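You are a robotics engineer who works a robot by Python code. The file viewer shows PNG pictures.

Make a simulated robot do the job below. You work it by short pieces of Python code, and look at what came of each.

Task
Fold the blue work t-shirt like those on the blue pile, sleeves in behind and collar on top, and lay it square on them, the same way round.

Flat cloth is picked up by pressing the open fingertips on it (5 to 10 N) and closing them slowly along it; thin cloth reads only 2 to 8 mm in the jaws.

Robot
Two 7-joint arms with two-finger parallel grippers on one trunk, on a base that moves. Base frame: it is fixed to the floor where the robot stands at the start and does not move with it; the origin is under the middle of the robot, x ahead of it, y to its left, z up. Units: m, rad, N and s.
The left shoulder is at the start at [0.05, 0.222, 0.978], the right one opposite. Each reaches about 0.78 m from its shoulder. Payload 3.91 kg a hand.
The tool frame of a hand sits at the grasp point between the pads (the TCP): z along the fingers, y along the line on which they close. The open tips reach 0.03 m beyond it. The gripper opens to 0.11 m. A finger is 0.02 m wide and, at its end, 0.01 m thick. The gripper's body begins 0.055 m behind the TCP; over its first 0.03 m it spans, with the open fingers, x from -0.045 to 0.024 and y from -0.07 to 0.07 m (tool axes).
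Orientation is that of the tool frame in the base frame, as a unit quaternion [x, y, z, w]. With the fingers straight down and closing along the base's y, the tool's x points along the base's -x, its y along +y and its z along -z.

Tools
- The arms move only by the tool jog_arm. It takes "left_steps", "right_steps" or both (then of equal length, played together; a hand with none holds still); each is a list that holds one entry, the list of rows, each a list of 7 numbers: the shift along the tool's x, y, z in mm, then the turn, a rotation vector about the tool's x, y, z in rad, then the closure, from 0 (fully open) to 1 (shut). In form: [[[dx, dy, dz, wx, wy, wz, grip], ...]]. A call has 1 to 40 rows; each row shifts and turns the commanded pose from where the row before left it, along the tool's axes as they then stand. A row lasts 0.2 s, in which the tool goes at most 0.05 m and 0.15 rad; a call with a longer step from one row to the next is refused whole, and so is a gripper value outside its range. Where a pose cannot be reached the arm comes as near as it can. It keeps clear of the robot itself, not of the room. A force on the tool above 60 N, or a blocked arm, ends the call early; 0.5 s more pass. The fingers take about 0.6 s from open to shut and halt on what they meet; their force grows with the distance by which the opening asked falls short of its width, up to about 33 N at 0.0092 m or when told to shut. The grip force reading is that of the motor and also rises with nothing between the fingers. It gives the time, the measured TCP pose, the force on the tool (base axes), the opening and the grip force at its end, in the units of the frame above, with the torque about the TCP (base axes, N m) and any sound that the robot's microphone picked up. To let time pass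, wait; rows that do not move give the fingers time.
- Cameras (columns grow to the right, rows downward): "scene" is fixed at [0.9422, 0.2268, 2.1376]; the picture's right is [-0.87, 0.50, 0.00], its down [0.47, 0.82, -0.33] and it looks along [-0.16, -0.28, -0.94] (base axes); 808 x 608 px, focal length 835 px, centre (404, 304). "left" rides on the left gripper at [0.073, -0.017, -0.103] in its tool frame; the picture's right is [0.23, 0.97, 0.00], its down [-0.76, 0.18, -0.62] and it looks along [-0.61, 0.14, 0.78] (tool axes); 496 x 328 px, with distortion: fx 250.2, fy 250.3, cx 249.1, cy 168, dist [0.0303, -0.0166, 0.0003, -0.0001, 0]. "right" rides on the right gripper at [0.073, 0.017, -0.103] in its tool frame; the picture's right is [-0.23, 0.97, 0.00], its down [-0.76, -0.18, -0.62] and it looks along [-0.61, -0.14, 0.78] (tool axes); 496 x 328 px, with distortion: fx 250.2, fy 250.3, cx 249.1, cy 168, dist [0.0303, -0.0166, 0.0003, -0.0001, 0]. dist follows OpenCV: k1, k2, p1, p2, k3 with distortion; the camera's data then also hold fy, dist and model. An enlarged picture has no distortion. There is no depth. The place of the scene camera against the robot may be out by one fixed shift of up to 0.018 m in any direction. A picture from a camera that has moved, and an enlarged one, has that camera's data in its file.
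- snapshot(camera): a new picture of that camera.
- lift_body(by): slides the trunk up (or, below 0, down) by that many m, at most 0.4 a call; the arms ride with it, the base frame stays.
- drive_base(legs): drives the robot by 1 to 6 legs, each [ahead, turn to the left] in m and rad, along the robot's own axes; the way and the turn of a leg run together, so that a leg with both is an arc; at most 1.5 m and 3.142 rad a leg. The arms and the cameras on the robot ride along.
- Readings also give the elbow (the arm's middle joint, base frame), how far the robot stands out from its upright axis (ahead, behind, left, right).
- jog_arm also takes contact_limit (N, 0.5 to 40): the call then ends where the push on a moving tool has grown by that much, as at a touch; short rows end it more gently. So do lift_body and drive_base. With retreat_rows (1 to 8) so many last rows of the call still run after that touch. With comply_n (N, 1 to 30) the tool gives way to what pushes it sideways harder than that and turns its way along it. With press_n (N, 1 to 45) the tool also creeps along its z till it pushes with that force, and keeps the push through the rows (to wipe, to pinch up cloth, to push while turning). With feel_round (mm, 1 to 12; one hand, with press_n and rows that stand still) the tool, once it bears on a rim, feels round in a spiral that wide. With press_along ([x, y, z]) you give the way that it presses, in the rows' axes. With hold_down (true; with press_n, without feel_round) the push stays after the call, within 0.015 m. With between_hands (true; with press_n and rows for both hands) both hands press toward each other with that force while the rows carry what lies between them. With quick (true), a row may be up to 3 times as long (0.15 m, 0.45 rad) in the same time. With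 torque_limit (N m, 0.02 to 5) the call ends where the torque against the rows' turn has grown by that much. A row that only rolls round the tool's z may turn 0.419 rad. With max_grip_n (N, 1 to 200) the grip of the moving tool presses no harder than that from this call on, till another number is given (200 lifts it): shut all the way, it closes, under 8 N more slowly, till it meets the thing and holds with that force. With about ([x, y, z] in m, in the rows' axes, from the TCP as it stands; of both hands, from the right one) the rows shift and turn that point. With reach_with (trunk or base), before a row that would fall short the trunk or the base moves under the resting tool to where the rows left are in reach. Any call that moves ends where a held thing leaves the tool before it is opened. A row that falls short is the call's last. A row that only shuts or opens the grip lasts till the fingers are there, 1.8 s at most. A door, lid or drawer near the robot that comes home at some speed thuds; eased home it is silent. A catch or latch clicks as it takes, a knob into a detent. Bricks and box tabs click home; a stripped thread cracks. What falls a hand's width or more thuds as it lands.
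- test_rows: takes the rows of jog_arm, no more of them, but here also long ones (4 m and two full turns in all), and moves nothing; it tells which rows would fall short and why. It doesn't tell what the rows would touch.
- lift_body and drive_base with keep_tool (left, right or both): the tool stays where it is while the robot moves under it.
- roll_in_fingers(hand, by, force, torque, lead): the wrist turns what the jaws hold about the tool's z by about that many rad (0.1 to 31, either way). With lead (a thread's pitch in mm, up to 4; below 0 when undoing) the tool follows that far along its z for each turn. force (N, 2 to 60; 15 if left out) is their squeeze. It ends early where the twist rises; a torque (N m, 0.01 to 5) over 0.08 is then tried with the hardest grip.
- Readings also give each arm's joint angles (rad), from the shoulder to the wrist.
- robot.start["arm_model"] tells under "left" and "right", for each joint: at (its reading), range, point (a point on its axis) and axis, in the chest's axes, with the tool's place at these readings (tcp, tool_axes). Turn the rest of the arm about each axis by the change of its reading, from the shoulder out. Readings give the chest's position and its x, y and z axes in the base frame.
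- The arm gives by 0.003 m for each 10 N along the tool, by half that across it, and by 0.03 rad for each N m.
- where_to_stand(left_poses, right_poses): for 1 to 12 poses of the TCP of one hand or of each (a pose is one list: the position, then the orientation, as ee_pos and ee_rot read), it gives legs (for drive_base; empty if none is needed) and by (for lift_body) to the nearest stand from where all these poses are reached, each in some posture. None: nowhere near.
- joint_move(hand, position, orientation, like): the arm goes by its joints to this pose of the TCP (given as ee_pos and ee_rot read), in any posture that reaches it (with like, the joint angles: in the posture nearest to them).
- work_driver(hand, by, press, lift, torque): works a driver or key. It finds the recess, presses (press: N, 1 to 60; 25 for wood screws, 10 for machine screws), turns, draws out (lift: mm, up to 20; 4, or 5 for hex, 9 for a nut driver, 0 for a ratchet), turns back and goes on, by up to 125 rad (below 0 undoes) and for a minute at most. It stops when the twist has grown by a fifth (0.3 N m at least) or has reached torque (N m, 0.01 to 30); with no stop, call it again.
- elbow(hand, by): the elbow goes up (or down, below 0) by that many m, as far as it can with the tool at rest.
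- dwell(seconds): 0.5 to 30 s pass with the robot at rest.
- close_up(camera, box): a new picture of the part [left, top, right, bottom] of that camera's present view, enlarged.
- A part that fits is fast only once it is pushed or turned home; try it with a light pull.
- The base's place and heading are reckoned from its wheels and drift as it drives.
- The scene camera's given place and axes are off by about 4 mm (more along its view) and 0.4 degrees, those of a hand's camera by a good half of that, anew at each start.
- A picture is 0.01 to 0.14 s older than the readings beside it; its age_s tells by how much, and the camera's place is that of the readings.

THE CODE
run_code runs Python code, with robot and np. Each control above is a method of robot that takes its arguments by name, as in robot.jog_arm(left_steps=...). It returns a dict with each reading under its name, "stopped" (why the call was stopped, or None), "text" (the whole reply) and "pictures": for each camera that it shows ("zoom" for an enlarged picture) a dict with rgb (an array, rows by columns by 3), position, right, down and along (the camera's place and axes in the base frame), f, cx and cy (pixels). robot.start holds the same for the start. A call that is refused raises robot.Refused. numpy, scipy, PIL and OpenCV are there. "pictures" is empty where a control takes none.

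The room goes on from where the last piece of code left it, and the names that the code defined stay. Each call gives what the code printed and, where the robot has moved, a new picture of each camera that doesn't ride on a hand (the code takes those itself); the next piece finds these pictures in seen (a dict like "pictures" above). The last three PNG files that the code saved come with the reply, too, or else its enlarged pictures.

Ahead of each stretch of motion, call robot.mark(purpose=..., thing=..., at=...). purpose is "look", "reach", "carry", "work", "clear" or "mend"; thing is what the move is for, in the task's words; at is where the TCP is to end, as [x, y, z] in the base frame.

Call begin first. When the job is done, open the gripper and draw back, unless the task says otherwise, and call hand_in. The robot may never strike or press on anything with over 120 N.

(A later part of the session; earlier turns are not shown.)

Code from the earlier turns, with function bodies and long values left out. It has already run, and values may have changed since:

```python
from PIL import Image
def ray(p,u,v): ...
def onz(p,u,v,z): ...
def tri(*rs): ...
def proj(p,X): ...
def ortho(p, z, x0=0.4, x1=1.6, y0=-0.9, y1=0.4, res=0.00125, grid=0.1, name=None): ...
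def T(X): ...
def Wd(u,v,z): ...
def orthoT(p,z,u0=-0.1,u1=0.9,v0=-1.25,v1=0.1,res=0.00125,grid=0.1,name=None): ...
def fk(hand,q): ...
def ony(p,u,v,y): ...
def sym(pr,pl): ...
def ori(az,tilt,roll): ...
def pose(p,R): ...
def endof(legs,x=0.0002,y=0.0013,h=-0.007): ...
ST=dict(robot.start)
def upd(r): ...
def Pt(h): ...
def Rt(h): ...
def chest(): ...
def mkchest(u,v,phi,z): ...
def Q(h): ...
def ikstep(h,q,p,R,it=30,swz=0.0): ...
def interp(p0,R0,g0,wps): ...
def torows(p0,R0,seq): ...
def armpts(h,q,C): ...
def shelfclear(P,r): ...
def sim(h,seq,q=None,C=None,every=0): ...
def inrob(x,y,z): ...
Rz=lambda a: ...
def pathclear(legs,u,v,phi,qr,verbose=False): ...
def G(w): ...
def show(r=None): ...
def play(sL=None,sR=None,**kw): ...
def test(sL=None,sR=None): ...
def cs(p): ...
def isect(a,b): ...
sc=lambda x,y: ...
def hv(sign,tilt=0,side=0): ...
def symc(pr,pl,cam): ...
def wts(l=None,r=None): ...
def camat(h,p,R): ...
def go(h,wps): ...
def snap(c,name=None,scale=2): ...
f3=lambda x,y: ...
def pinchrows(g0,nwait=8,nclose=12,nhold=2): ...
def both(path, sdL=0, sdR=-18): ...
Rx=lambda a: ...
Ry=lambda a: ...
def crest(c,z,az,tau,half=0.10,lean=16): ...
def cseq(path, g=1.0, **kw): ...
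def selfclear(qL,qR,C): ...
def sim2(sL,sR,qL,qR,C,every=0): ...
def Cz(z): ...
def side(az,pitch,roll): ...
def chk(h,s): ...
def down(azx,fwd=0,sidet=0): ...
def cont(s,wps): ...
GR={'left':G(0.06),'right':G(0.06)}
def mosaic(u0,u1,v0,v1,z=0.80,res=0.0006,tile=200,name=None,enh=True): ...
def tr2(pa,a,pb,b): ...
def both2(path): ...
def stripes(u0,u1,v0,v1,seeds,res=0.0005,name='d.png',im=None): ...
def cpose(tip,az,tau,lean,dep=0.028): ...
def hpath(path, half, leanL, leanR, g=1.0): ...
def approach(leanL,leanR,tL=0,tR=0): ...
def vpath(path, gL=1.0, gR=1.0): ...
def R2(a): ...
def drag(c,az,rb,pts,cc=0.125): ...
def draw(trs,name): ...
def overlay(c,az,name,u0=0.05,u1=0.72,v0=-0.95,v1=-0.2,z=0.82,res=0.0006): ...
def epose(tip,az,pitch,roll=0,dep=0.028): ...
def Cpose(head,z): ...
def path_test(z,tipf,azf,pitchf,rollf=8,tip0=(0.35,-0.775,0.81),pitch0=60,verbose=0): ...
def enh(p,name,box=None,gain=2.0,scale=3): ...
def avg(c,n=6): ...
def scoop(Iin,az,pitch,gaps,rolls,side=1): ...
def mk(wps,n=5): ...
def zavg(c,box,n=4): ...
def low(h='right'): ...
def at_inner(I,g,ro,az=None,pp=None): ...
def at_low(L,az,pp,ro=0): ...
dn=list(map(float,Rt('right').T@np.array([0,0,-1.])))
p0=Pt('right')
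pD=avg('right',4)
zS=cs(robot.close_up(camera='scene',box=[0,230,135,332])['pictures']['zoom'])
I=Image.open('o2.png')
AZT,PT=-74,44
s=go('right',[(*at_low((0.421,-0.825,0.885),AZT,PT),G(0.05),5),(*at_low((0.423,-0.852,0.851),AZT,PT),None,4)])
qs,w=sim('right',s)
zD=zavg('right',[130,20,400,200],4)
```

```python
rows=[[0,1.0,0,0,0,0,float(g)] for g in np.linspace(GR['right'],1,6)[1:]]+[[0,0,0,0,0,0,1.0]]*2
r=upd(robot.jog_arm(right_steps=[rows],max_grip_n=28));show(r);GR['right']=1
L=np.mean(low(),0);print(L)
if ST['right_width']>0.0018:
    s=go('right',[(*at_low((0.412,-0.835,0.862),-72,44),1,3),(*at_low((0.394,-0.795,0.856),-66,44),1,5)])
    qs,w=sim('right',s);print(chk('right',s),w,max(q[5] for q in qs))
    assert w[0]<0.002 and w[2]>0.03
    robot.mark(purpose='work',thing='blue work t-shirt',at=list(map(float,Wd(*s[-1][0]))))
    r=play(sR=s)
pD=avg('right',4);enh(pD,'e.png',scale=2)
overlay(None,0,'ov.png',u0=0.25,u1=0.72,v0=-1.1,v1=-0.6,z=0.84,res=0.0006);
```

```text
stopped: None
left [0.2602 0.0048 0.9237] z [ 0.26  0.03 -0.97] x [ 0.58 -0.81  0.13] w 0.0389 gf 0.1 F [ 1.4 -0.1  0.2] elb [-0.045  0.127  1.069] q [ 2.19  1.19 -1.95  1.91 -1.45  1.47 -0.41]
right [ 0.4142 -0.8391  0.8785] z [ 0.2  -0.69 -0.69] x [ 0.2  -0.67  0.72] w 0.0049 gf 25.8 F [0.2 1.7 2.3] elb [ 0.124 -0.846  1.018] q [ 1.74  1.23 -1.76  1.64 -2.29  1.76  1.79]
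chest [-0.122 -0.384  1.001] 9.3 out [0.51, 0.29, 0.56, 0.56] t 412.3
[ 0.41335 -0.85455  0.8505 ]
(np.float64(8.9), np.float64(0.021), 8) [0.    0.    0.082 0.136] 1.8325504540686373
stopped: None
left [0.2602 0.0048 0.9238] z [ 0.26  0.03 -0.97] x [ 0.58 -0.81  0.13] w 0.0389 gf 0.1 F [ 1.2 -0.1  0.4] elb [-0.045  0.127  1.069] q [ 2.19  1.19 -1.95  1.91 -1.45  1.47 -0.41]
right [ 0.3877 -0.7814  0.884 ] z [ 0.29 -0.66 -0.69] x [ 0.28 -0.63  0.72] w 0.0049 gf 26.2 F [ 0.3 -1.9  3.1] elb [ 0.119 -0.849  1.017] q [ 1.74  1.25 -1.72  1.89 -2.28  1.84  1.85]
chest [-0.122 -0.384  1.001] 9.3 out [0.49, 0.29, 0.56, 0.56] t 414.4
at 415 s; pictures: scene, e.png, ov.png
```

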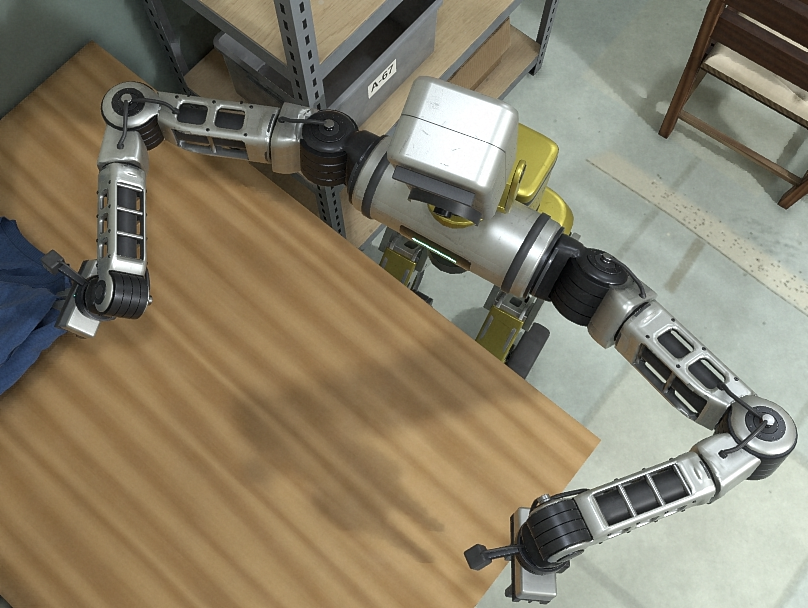

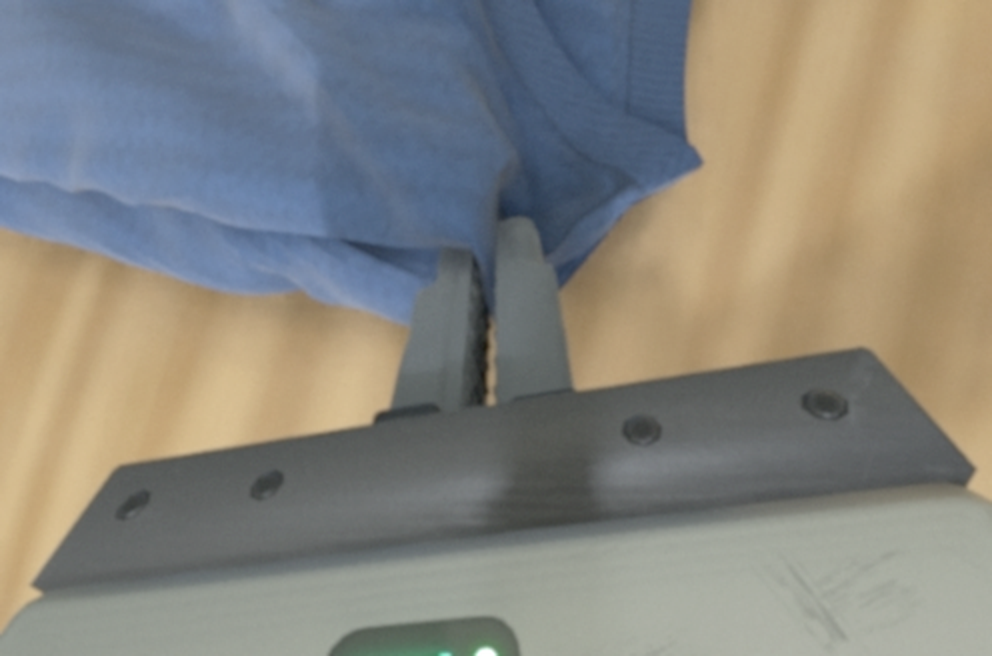

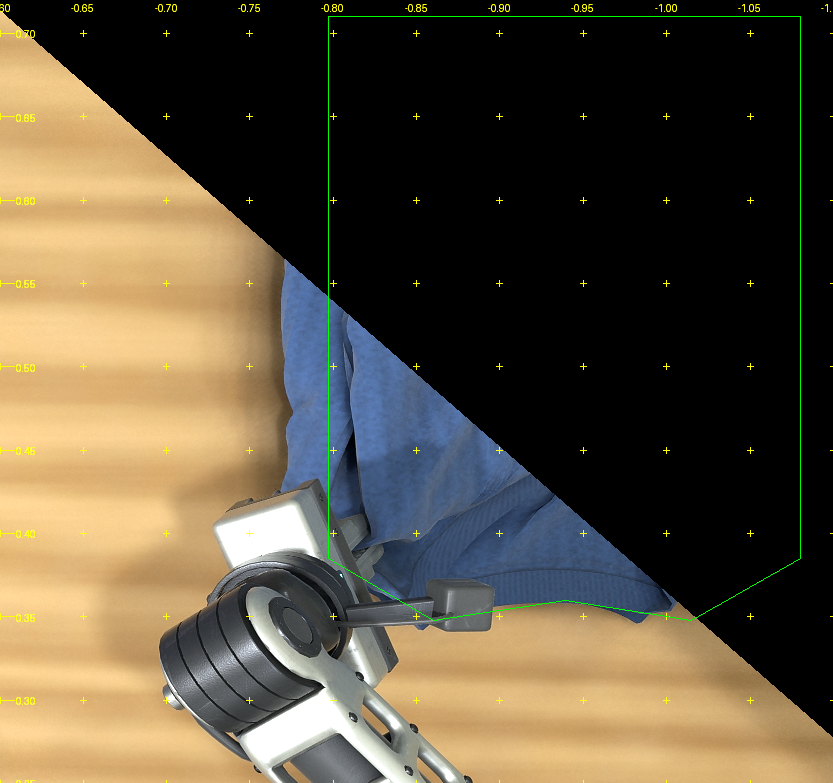

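```python
s=go('right',[(*at_low((0.392,-0.785,0.850),-66,44),1,2)])
r=play(sR=s)
s=go('right',[(*at_low((0.392,-0.783,0.850),-66,44),G(0.024),3),(*at_low((0.380,-0.755,0.868),-62,44),G(0.03),3),(*epose((0.385,-0.765,0.95),-48,45,0),G(0.06),4),(*epose((0.43,-0.88,1.05),-22,46,0),G(0.09),6),(*epose((0.45,-0.95,1.085),-8,46,0),G(0.11),4)])
qs,w=sim('right',s,every=4);print(chk('right',s),w,max(q[5] for q in qs))
assert w[0]<0.002 and w[2]>0.03
robot.mark(purpose='clear',thing='blue work t-shirt',at=list(map(float,Wd(*s[-1][0]))))
r=play(sR=s);GR['right']=G(0.11)
pE=avg('right',4);enh(pE,'e.png',scale=2)
overlay(None,0,'ov.png',u0=0.25,u1=0.72,v0=-1.1,v1=-0.6,z=0.85,res=0.0006)
orthoT(pE,0.855,0.3,0.78,-1.2,-0.65,res=0.0006,grid=0.05,name='o1.png');
```

```text
stopped: None
left [0.2602 0.0048 0.9238] z [ 0.26  0.03 -0.97] x [ 0.58 -0.81  0.13] w 0.0389 gf 0.0 F [ 1.3 -0.4  0.4] elb [-0.045  0.127  1.069] q [ 2.19  1.19 -1.95  1.91 -1.45  1.47 -0.41]
right [ 0.3867 -0.7719  0.8779] z [ 0.3  -0.65 -0.69] x [ 0.28 -0.64  0.72] w 0.0049 gf 25.7 F [ 1.7 -1.1  1.7] elb [ 0.122 -0.847  1.016] q [ 1.72  1.24 -1.72  1.91 -2.28  1.84  1.89]
chest [-0.122 -0.384  1.001] 9.3 out [0.49, 0.29, 0.56, 0.56] t 415.7
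   3 [ 0.382 -0.76   0.884] q [ 1.74  1.23 -1.72  1.95 -2.27  1.87  1.89] elb [ 0.12 -0.85  1.02] err 0.000 0.00
   7 [ 0.372 -0.746  0.933] q [ 1.84  1.27 -1.65  2.04 -2.21  1.89  1.71] elb [ 0.11 -0.85  1.03] err 0.000 0.00
   11 [ 0.385 -0.791  1.003] q [ 1.99  1.41 -1.55  1.94 -2.12  1.74  1.21] elb [ 0.07 -0.87  1.03] err 0.000 0.00
   15 [ 0.412 -0.873  1.07 ] q [ 2.1   1.42 -1.46  1.54 -1.96  1.57  0.54] elb [ 0.06 -0.87  1.03] err 0.000 0.00
   19 [ 0.431 -0.947  1.105] q [ 2.17  1.3  -1.4   1.01 -1.82  1.51 -0.07] elb [ 0.09 -0.86  1.06] err 0.000 0.00
(np.float64(27.2), np.float64(0.076), 20) [0.    0.    0.066 0.136] 1.9107929100182963
stopped: None
left [0.2602 0.0048 0.9238] z [ 0.26  0.03 -0.97] x [ 0.58 -0.81  0.13] w 0.0389 gf 0.0 F [ 1.1 -0.3  0.6] elb [-0.045  0.127  1.069] q [ 2.19  1.19 -1.95  1.91 -1.45  1.48 -0.41]
right [ 0.4304 -0.9469  1.1059] z [ 0.69 -0.1  -0.72] x [ 0.71 -0.1   0.69] w 0.11 gf 0.0 F [ 0.4 -0.1  2.2] elb [ 0.087 -0.86   1.061] q [ 2.2   1.3  -1.44  1.01 -1.81  1.51 -0.06]
chest [-0.122 -0.384  1.   ] 9.3 out [0.5, 0.29, 0.56, 0.72] t 420.4
at 420 s; pictures: scene, e.png, ov.png, o1.png
```

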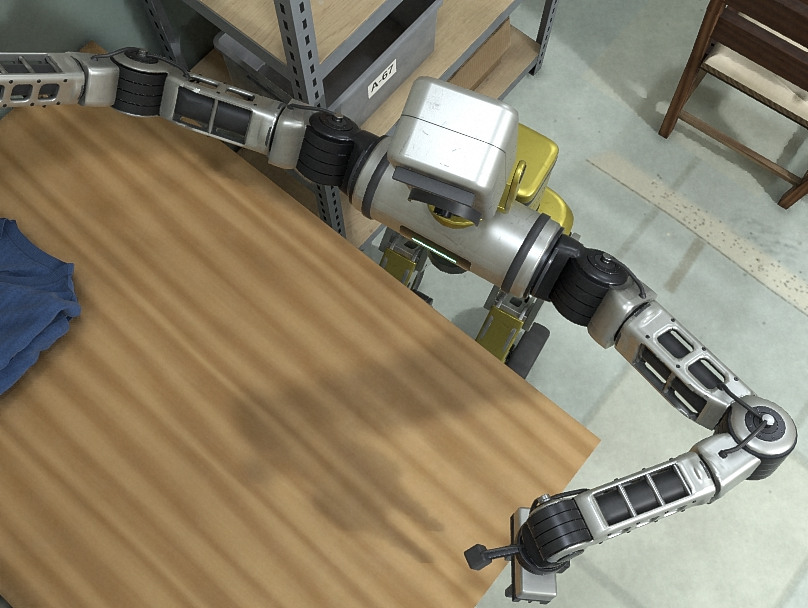

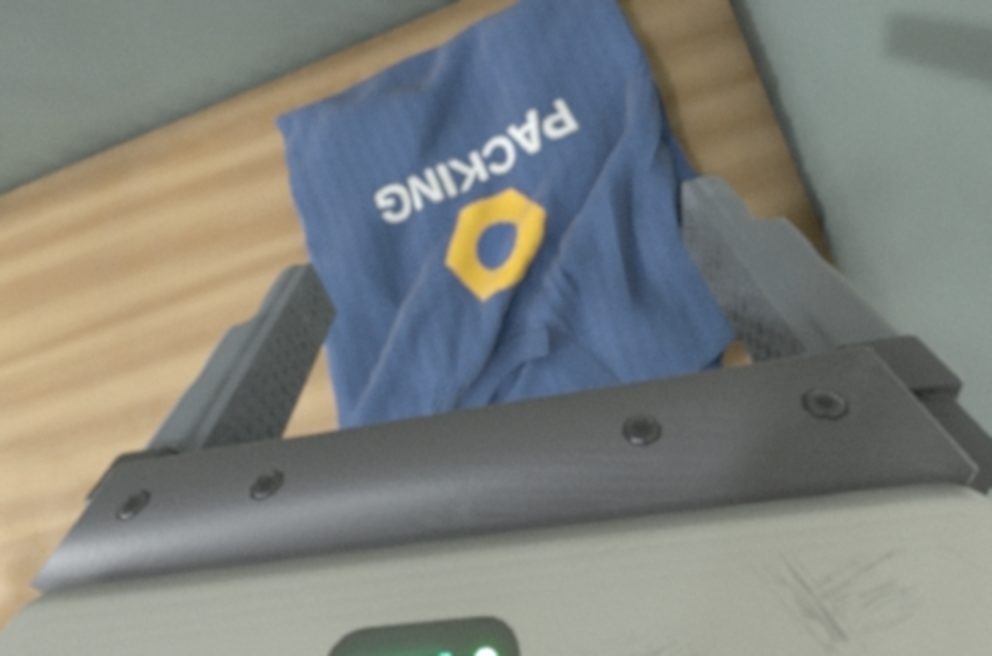

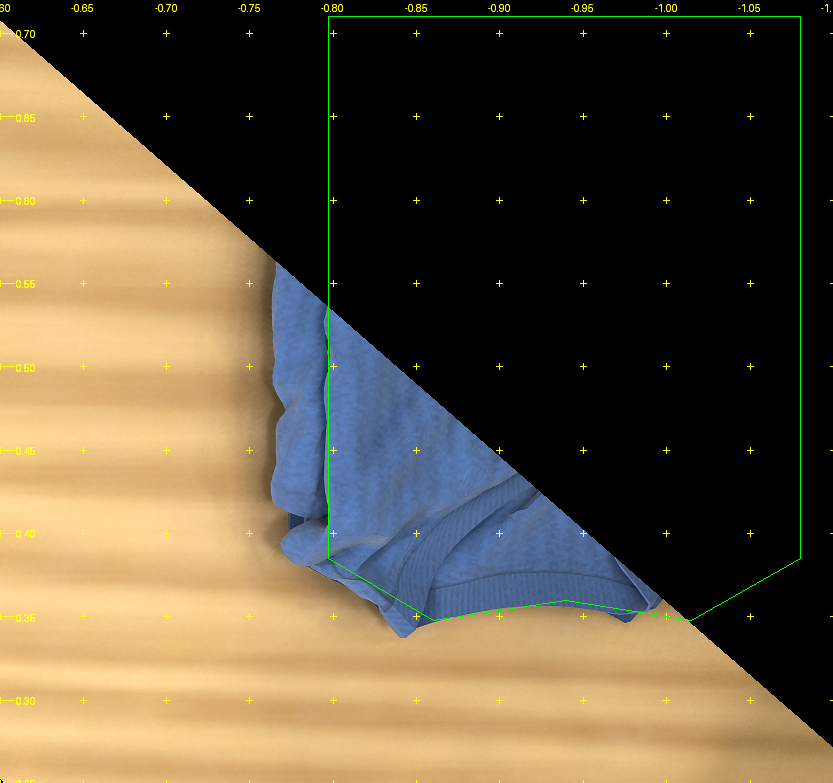

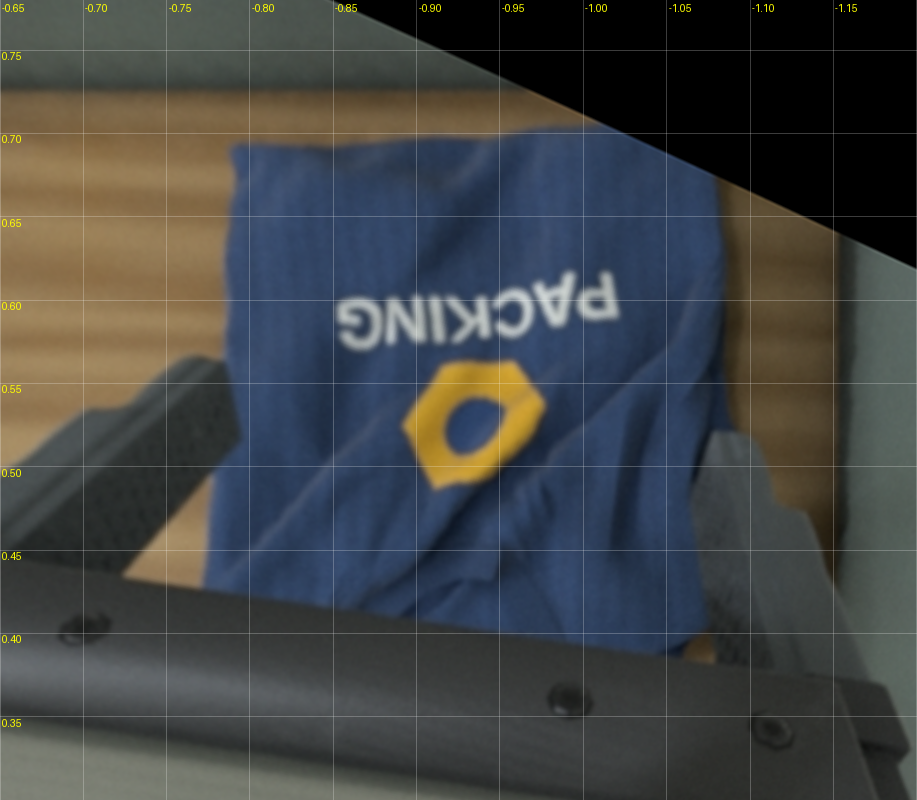

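```python
zE=zavg('right',[120,0,400,215],6);enh(zE,'z1.png',scale=2)
z1=zavg('right',[230,50,390,200],6);enh(z1,'z2.png',scale=2)
orthoT(zE,0.86,0.36,0.74,-1.13,-0.74,res=0.0004,grid=0.05,name='o1.png')
I=Image.open('o1.png');Image.fromarray((255*(np.array(I)/255)**0.65).astype(np.uint8)).save('o1.png')
print(T(np.array(zE['position'])))
```

```text
[ 0.40927488 -0.96097583  1.2309    ]
at 420 s; pictures: z1.png, z2.png, o1.png
```

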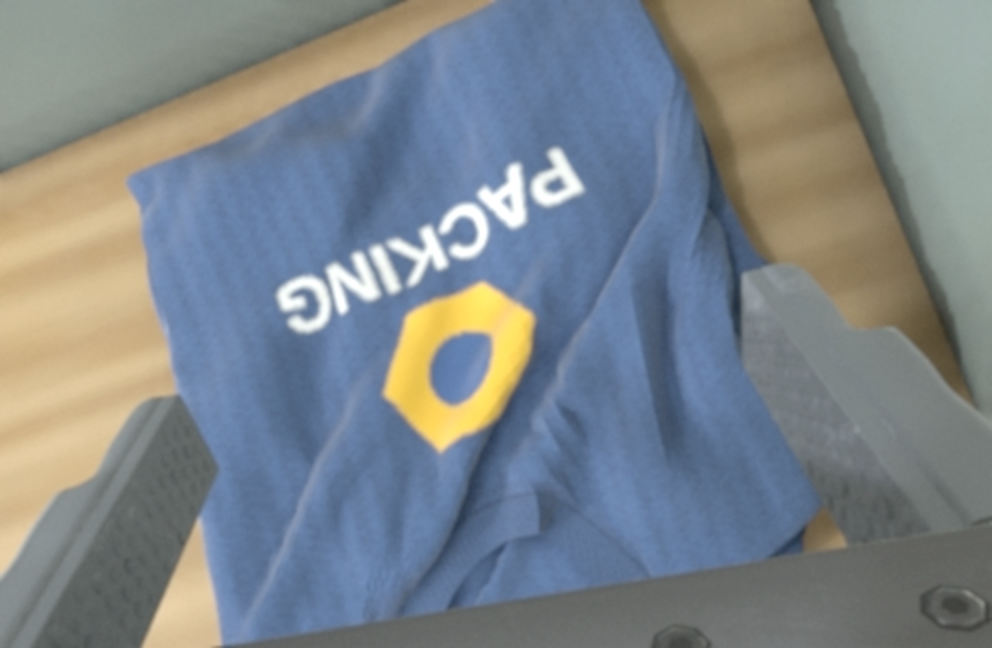

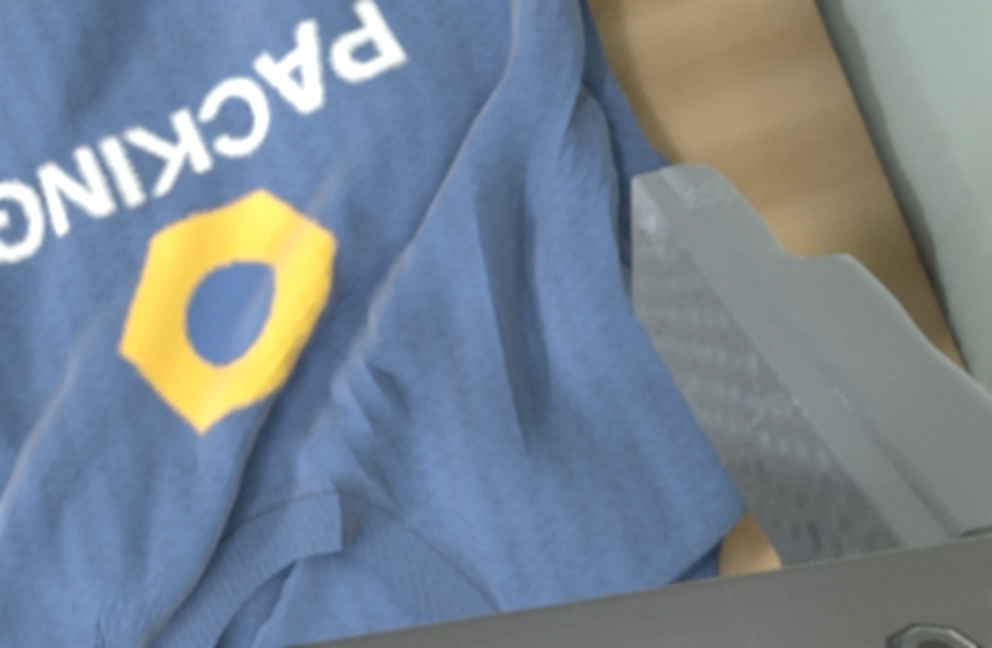

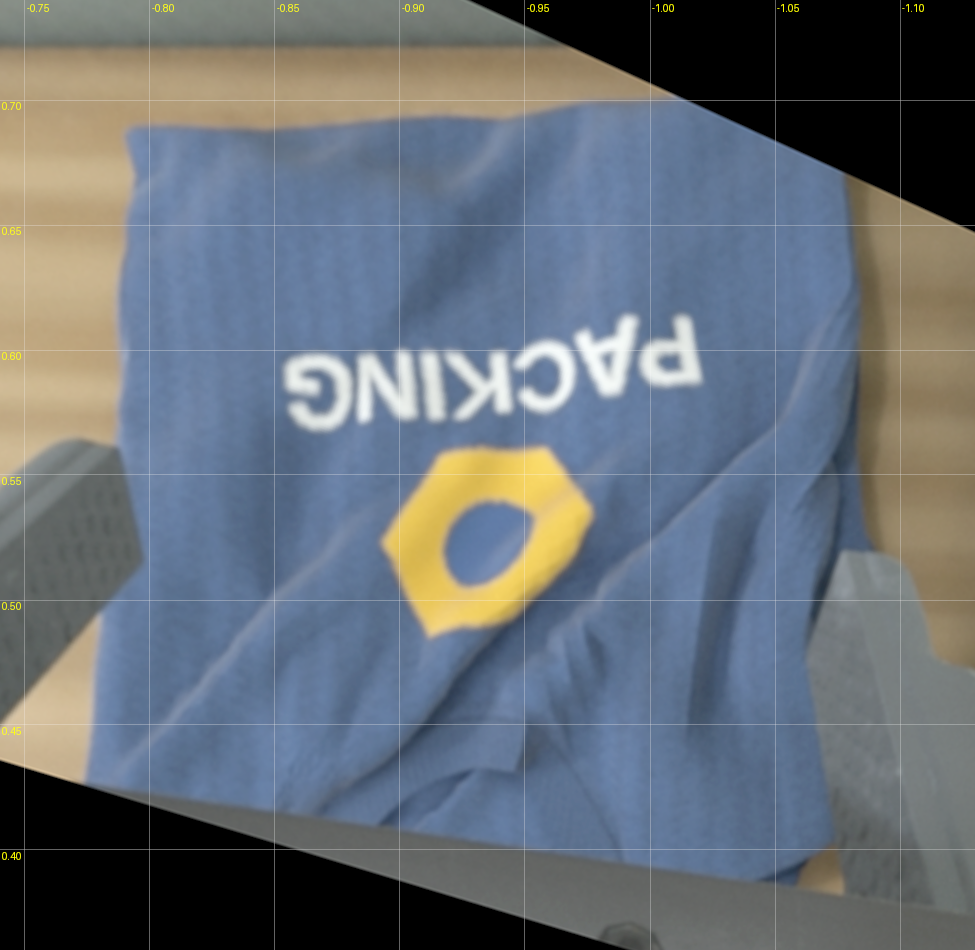

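```python
AZP,PP=-22,44
s=go('right',[(*epose((0.462,-1.03,0.98),-16,45,2),G(0.04),6),(*at_low((0.458,-1.078,0.885),AZP,PP,2),G(0.004),6)])
qs,w=sim('right',s,every=6);print(chk('right',s),w,min(q[3] for q in qs))
assert w[0]<0.002 and w[2]>0.03
robot.mark(purpose='reach',thing='blue work t-shirt',at=list(map(float,Wd(*at_low((0.465,-1.072,0.844),AZP,PP)[0]))))
r=play(sR=s);GR['right']=G(0.004)
zA=zavg('right',[110,20,400,210],5);enh(zA,'z1.png',scale=2)
orthoT(zA,0.845,0.38,0.64,-1.14,-0.95,res=0.0003,grid=0.01,name='o2.png')
I=Image.open('o2.png');Image.fromarray((255*(np.array(I)/255)**0.6).astype(np.uint8)).save('o2.png')
print(T(np.array(zA['position'])))
```

```text
5 [ 0.443 -1.025  1.   ] q [ 1.98  1.4  -1.52  0.89 -1.7   1.18 -0.1 ] elb [ 0.07 -0.87  1.03] err 0.000 0.00
   11 [ 0.444 -1.073  0.913] q [ 1.75  1.42 -1.61  0.76 -1.52  0.9  -0.14] elb [ 0.07 -0.87  1.01] err 0.000 0.00
(np.float64(22.1), np.float64(0.024), 12) [0.    0.    0.069 0.135] 0.7598766285098916
stopped: None
left [0.2601 0.005  0.9237] z [ 0.26  0.03 -0.97] x [ 0.58 -0.81  0.13] w 0.0389 gf 0.1 F [0.2 0.8 0.4] elb [-0.045  0.127  1.069] q [ 2.19  1.19 -1.95  1.91 -1.45  1.48 -0.41]
right [ 0.444  -1.0734  0.912 ] z [ 0.67 -0.25 -0.7 ] x [ 0.64 -0.29  0.72] w 0.0053 gf 0.0 F [-0.8  0.7  1.9] elb [ 0.075 -0.871  1.01 ] q [ 1.7   1.41 -1.54  0.75 -1.54  0.91 -0.14]
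chest [-0.122 -0.384  1.   ] 9.3 out [0.48, 0.29, 0.56, 0.81] t 423.2
[ 0.41466561 -1.08490593  1.0356    ]
at 423 s; pictures: scene, z1.png, o2.png
```

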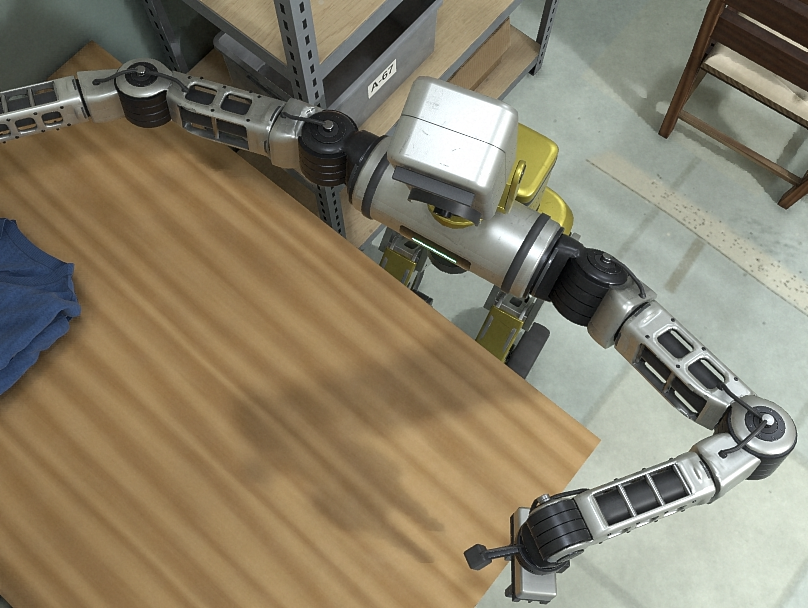

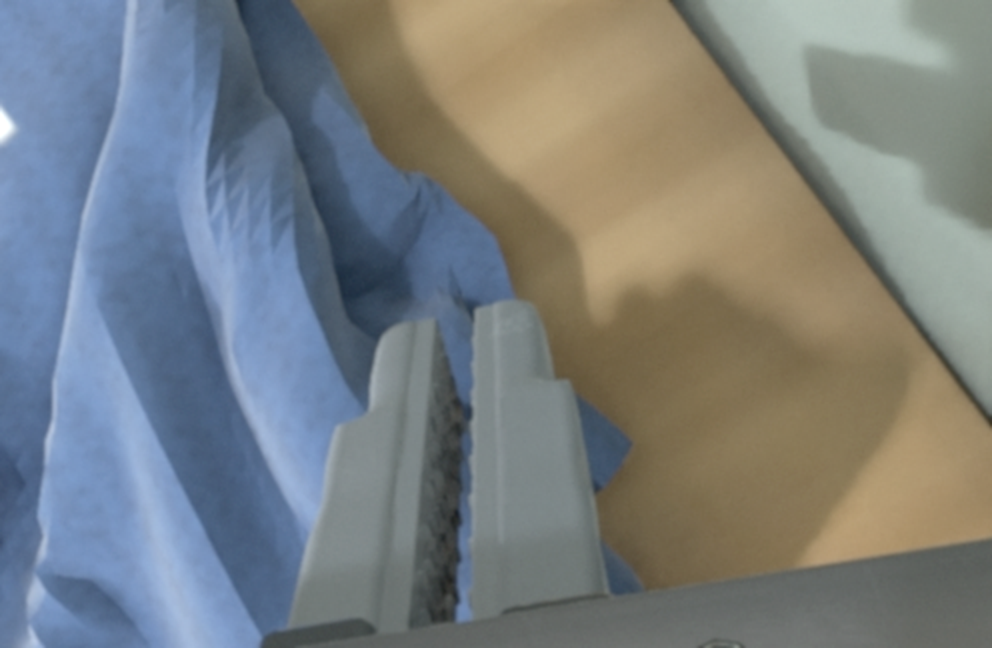

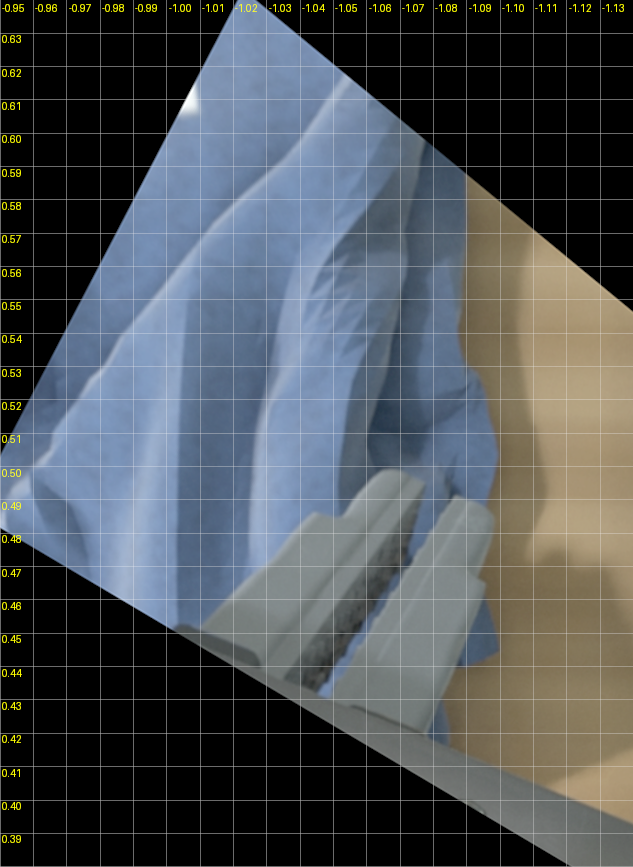

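```python
s=go('right',[(*at_low((0.48,-1.074,0.862),AZP,PP,2),None,2),(*at_low((0.483,-1.068,0.847),AZP,PP,0),None,2)])
qs,w=sim('right',s);print(chk('right',s),w)
robot.mark(purpose='work',thing='blue work t-shirt',at=list(map(float,Wd(*at_low((0.485,-1.033,0.844),AZP,PP)[0]))))
r=play(sR=s)
dn=list(map(float,Rt('right').T@np.array([0,0,-1.])))
p0=Pt('right')
s=go('right',[(p0,None,None,5),(p0+[0.002,0.037,0],None,None,8)])
r=play(sR=s,press_n=7,press_along=dn);print(low())
zA=zavg('right',[110,20,400,210],4);enh(zA,'z1.png',scale=2)
orthoT(zA,0.845,0.38,0.64,-1.14,-0.95,res=0.0003,grid=0.01,name='o2.png')
I=Image.open('o2.png');Image.fromarray((255*(np.array(I)/255)**0.6).astype(np.uint8)).save('o2.png')
```

```text
(np.float64(15.7), np.float64(0.017), 4) [0.    0.    0.075 0.135]
stopped: None
left [0.26   0.0049 0.9237] z [ 0.26  0.03 -0.97] x [ 0.58 -0.81  0.13] w 0.0389 gf 0.0 F [ 0.2 -0.1  0.7] elb [-0.045  0.127  1.069] q [ 2.19  1.19 -1.95  1.91 -1.45  1.48 -0.41]
right [ 0.4694 -1.0622  0.8757] z [ 0.67 -0.26 -0.69] x [ 0.64 -0.26  0.72] w 0.0037 gf 0.1 F [-1.4 -0.7  3.4] elb [ 0.095 -0.863  1.002] q [ 1.59  1.34 -1.56  0.7  -1.49  0.79 -0.13]
chest [-0.122 -0.384  1.   ] 9.3 out [0.5, 0.29, 0.56, 0.8] t 424.5
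stopped: None
left [0.2598 0.005  0.9238] z [ 0.26  0.03 -0.97] x [ 0.58 -0.81  0.13] w 0.0389 gf 0.1 F [ 0.4 -0.1  0.7] elb [-0.045  0.127  1.069] q [ 2.19  1.19 -1.95  1.91 -1.45  1.48 -0.41]
right [ 0.4702 -1.0261  0.8731] z [ 0.67 -0.27 -0.69] x [ 0.64 -0.26  0.72] w 0.0037 gf 0.1 F [ 0.2 -3.9  8.3] elb [ 0.073 -0.872  1.002] q [ 1.6   1.42 -1.59  0.97 -1.67  0.77  0.14]
chest [-0.122 -0.384  1.001] 9.3 out [0.51, 0.29, 0.56, 0.76] t 427.6
[array([ 0.4846, -1.03  ,  0.8452]), array([ 0.4795, -1.0427,  0.8452])]
at 428 s; pictures: scene, z1.png, o2.png
```

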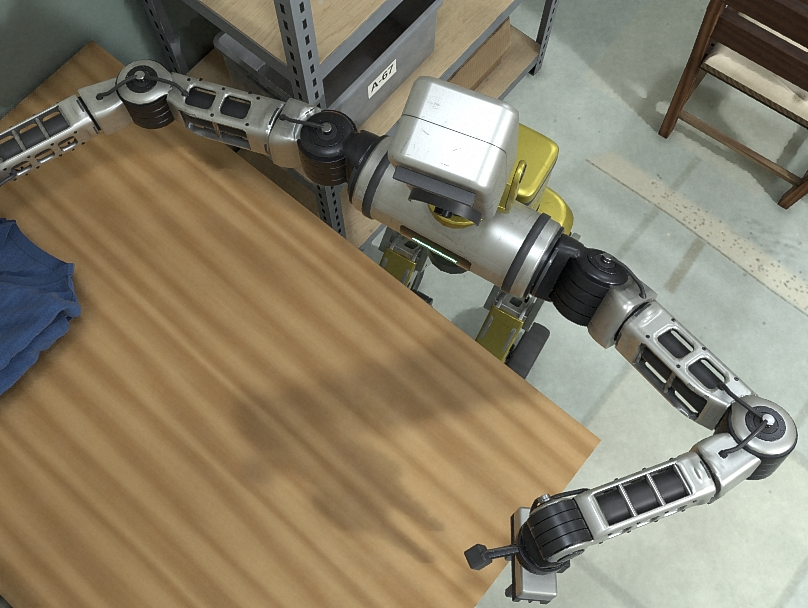

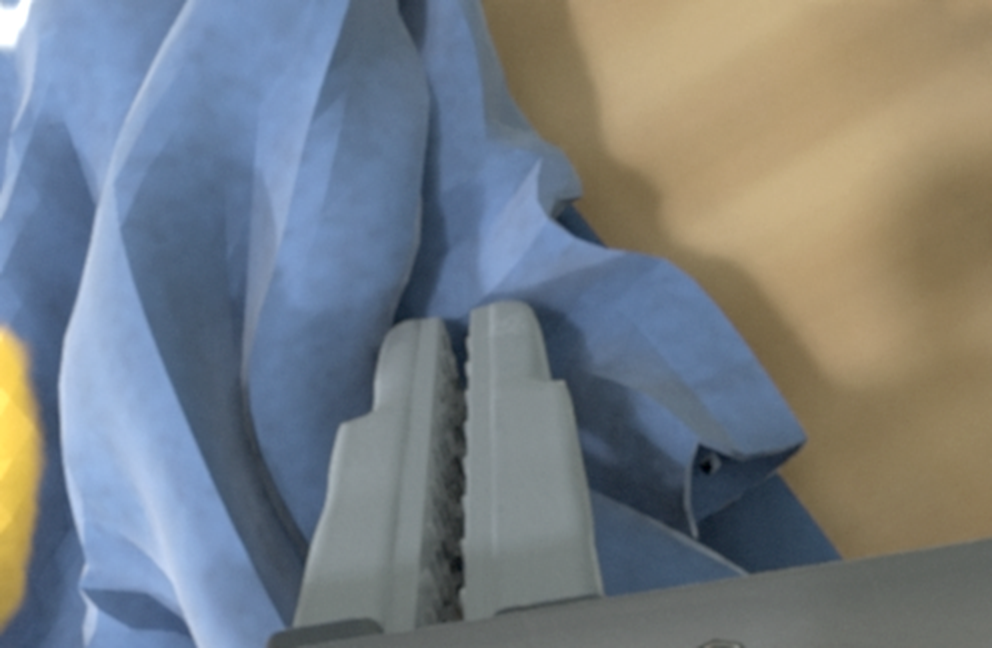

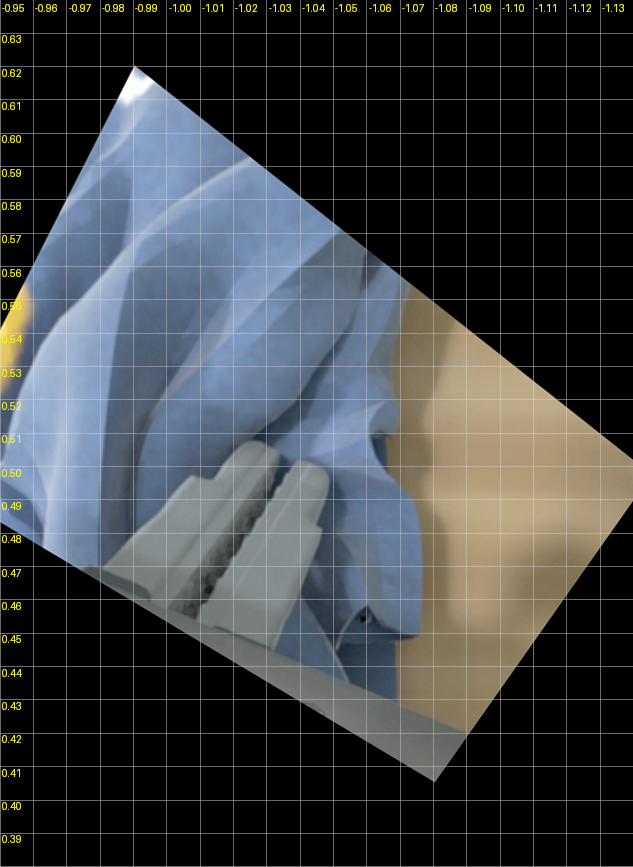

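```python
s=go('right',[(*at_low((0.48,-1.04,0.862),AZP,PP,0),None,2),(*at_low((0.45,-1.055,0.892),-21,47,2),G(0.025),3),(*at_low((0.385,-1.055,0.895),-20,52,4),G(0.045),5)])
qs,w=sim('right',s,every=5);print(chk('right',s),w,min(q[3] for q in qs))
assert w[0]<0.002 and w[2]>0.03
robot.mark(purpose='reach',thing='blue work t-shirt',at=list(map(float,Wd(*at_low((0.41,-1.055,0.845),-20,52)[0]))))
r=play(sR=s);GR['right']=G(0.045)
pA=avg('right',3);enh(pA,'e.png',scale=2)
zA=zavg('right',[110,20,400,210],5);enh(zA,'z1.png',scale=2)
orthoT(zA,0.85,0.33,0.56,-1.14,-0.93,res=0.0003,grid=0.01,name='o2.png')
I=Image.open('o2.png');Image.fromarray((255*(np.array(I)/255)**0.6).astype(np.uint8)).save('o2.png')
print(T(np.array(zA['position'])))
```

```text
4 [ 0.437 -1.051  0.921] q [ 1.72  1.45 -1.51  0.88 -1.62  1.   -0.05] elb [ 0.06 -0.88  1.01] err 0.000 0.00
   9 [ 0.374 -1.053  0.925] q [ 1.77  1.62 -1.47  1.05 -1.62  1.17 -0.07] elb [ 0.02 -0.89  1.  ] err 0.000 0.00
(np.float64(15.2), np.float64(0.022), 10) [0.    0.    0.05  0.135] 0.8813084435138446
stopped: None
left [0.2601 0.0049 0.9238] z [ 0.26  0.03 -0.97] x [ 0.58 -0.81  0.13] w 0.0389 gf 0.0 F [0.1 1.6 0.3] elb [-0.045  0.127  1.069] q [ 2.19  1.19 -1.95  1.91 -1.45  1.48 -0.41]
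right [ 0.3751 -1.053   0.9224] z [ 0.6  -0.15 -0.79] x [ 0.73 -0.31  0.61] w 0.0456 gf 0.1 F [-0.9 -0.4  3.4] elb [ 0.015 -0.888  1.004] q [ 1.73  1.62 -1.44  1.05 -1.61  1.17 -0.07]
chest [-0.122 -0.384  1.   ] 9.3 out [0.48, 0.29, 0.56, 0.79] t 430.0
[ 0.36083296 -1.07590059  1.0469    ]
at 430 s; pictures: scene, e.png, z1.png, o2.png
```

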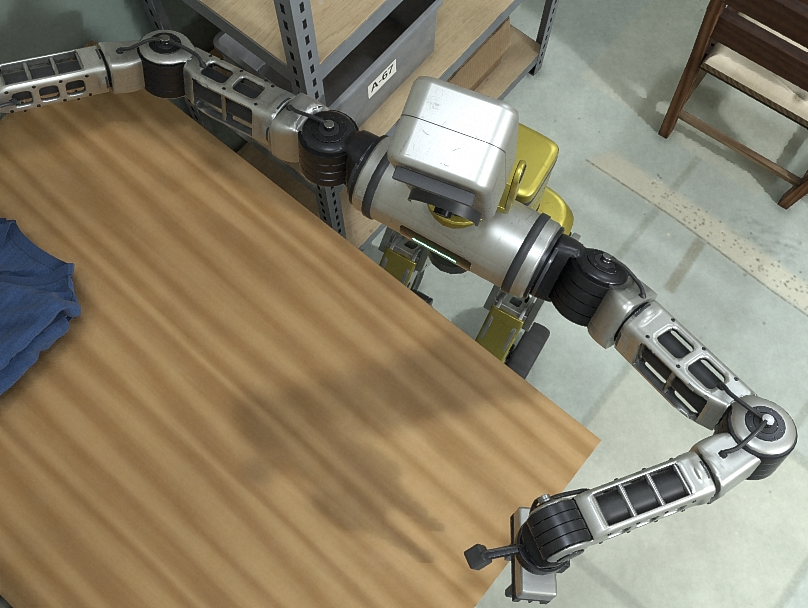

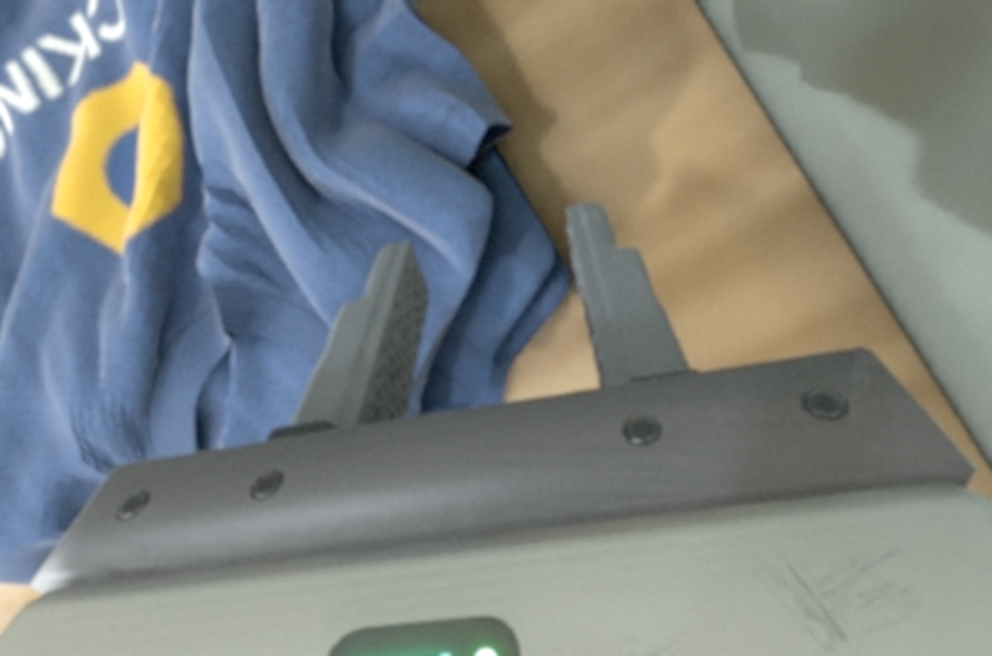

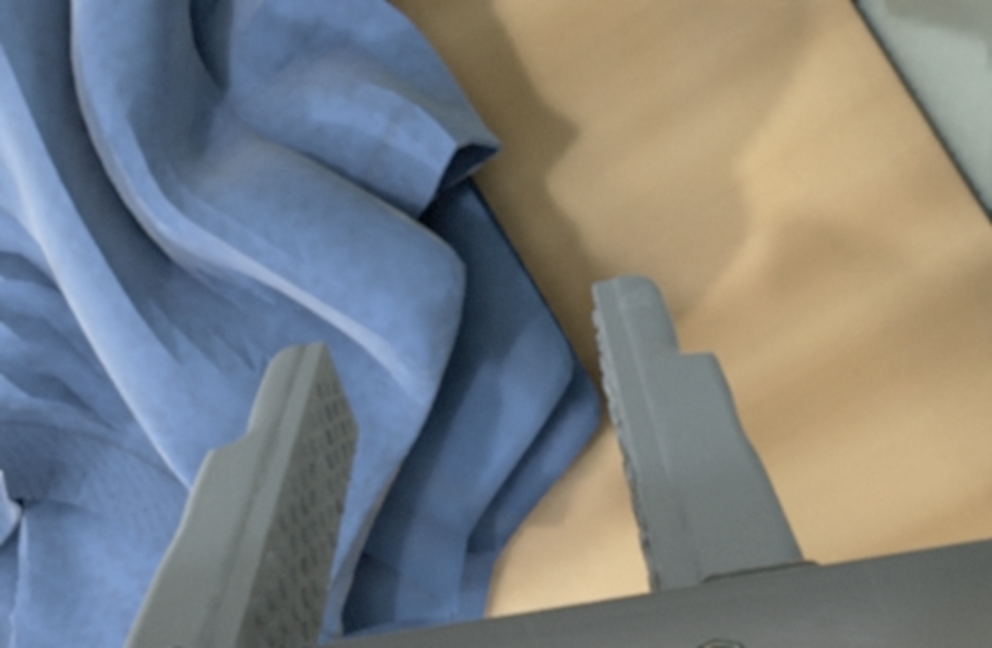

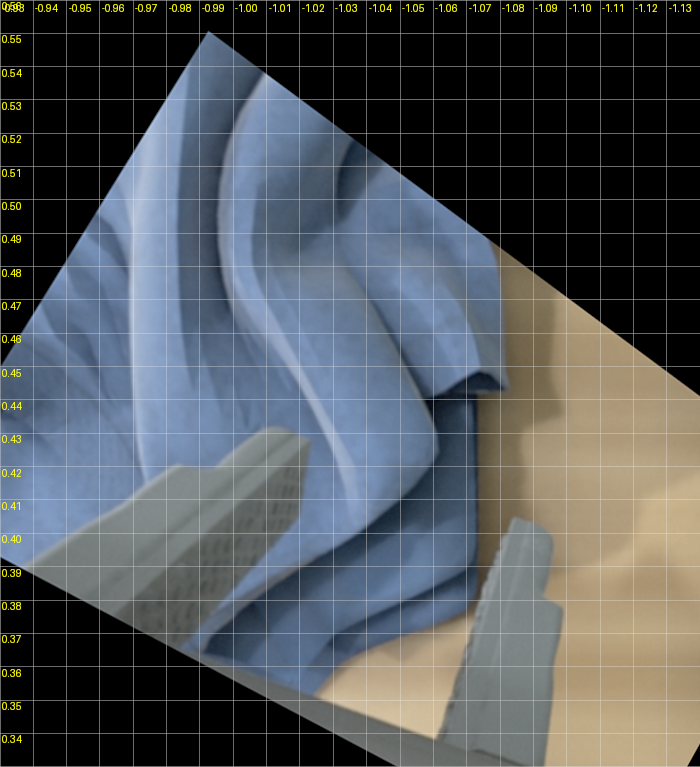

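```python
AZP,PP=-20,52
s=go('right',[(*at_inner((0.418,-1.026,0.868),0.044,4),G(0.044),3),(*at_inner((0.421,-1.026,0.847),0.044,4),None,2)])
qs,w=sim('right',s);print(chk('right',s),w)
r=play(sR=s);GR['right']=G(0.044)
dn=list(map(float,Rt('right').T@np.array([0,0,-1.])))
rows=[[0,0,0,0,0,0,float(GR['right'])]]*6+[[0,0,0,0,0,0,float(g)] for g in np.linspace(GR['right'],1,10)[1:]]+[[0,0,0,0,0,0,1.0]]*2
r=upd(robot.jog_arm(right_steps=[rows],press_n=9,press_along=dn,max_grip_n=28));show(r);GR['right']=1;print(low())
zA=zavg('right',[110,20,400,210],4);enh(zA,'z1.png',scale=2)
```

```text
(np.float64(12.3), np.float64(0.002), 5) [0.    0.    0.052 0.134]
stopped: None
left [0.2601 0.005  0.9238] z [ 0.26  0.03 -0.97] x [ 0.58 -0.81  0.13] w 0.0389 gf 0.1 F [-0.   1.6  0. ] elb [-0.045  0.127  1.069] q [ 2.19  1.19 -1.95  1.91 -1.45  1.48 -0.41]
right [ 0.4027 -1.0441  0.8753] z [ 0.6  -0.15 -0.79] x [ 0.73 -0.31  0.61] w 0.0454 gf 0.0 F [ 0.2 -0.8  2.6] elb [ 0.033 -0.885  1.003] q [ 1.62  1.57 -1.52  1.01 -1.52  1.   -0.06]
chest [-0.122 -0.384  1.   ] 9.3 out [0.48, 0.29, 0.56, 0.78] t 431.5
stopped: None
left [0.2598 0.0054 0.9236] z [ 0.26  0.03 -0.97] x [ 0.58 -0.81  0.13] w 0.0389 gf 0.0 F [0.1 1.5 0. ] elb [-0.045  0.127  1.069] q [ 2.19  1.19 -1.95  1.91 -1.45  1.48 -0.41]
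right [ 0.4034 -1.0424  0.8713] z [ 0.61 -0.15 -0.78] x [ 0.72 -0.31  0.62] w 0.0037 gf 33.0 F [0.2 3.3 9. ] elb [ 0.03  -0.885  1.002] q [ 1.6   1.57 -1.52  1.02 -1.5   0.97 -0.05]
chest [-0.122 -0.383  1.   ] 9.3 out [0.48, 0.29, 0.56, 0.78] t 435.2
[array([ 0.415 , -1.0422,  0.8418]), array([ 0.4104, -1.0551,  0.8408])]
at 435 s; pictures: scene, z1.png
```

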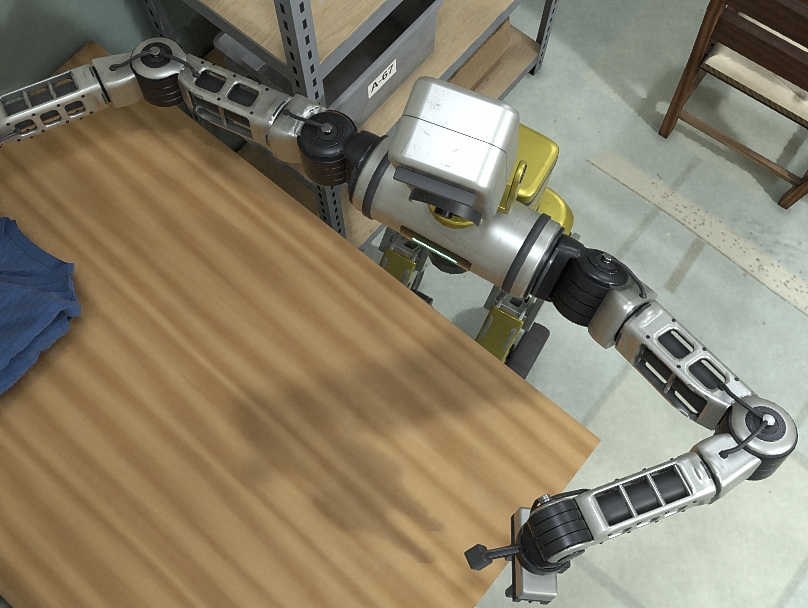

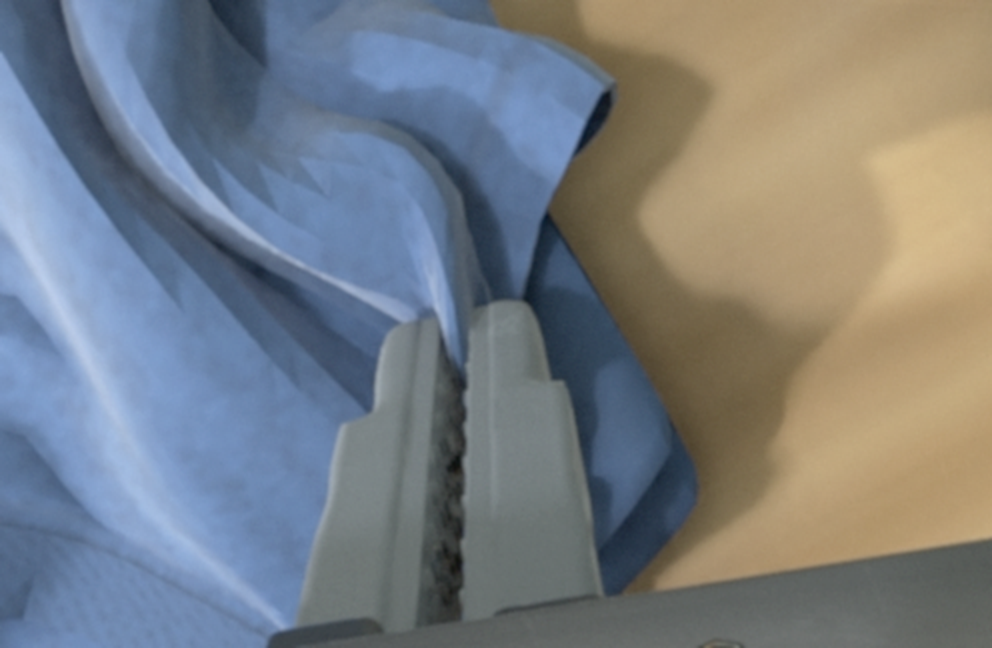

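```python
s=go('right',[(*at_low((0.41,-1.046,0.858),AZP,PP,3),1,2),(*at_low((0.397,-1.052,0.860),AZP,PP,3),1,2)])
qs,w=sim('right',s);print(chk('right',s),w)
robot.mark(purpose='work',thing='blue work t-shirt',at=list(map(float,Wd(*at_low((0.38,-1.065,0.852),AZP,PP)[0]))))
r=play(sR=s);print(low())
pA=avg('right',3);enh(pA,'e.png',scale=2)
zA=zavg('right',[110,0,400,190],4);enh(zA,'z1.png',scale=2)
orthoT(zA,0.85,0.33,0.56,-1.14,-0.93,res=0.0003,grid=0.01,name='o2.png')
I=Image.open('o2.png');Image.fromarray((255*(np.array(I)/255)**0.6).astype(np.uint8)).save('o2.png')
```

```text
(np.float64(8.5), np.float64(0.013), 4) [0.    0.    0.052 0.135]
stopped: None
left [0.2601 0.0049 0.9239] z [ 0.26  0.03 -0.97] x [ 0.58 -0.81  0.13] w 0.0389 gf 0.1 F [ 0.4  0.6 -0.1] elb [-0.045  0.127  1.069] q [ 2.19  1.19 -1.95  1.91 -1.45  1.48 -0.41]
right [ 0.3865 -1.0517  0.8856] z [ 0.58 -0.17 -0.79] x [ 0.74 -0.3   0.61] w 0.0036 gf 33.1 F [0.  0.1 2. ] elb [ 0.021 -0.887  1.003] q [ 1.62  1.61 -1.48  1.04 -1.56  1.04 -0.05]
chest [-0.122 -0.384  1.   ] 9.3 out [0.48, 0.29, 0.56, 0.78] t 436.3
[array([ 0.3972, -1.0522,  0.8558]), array([ 0.3925, -1.065 ,  0.8552])]
at 438 s; pictures: scene, e.png, z1.png, o2.png
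```

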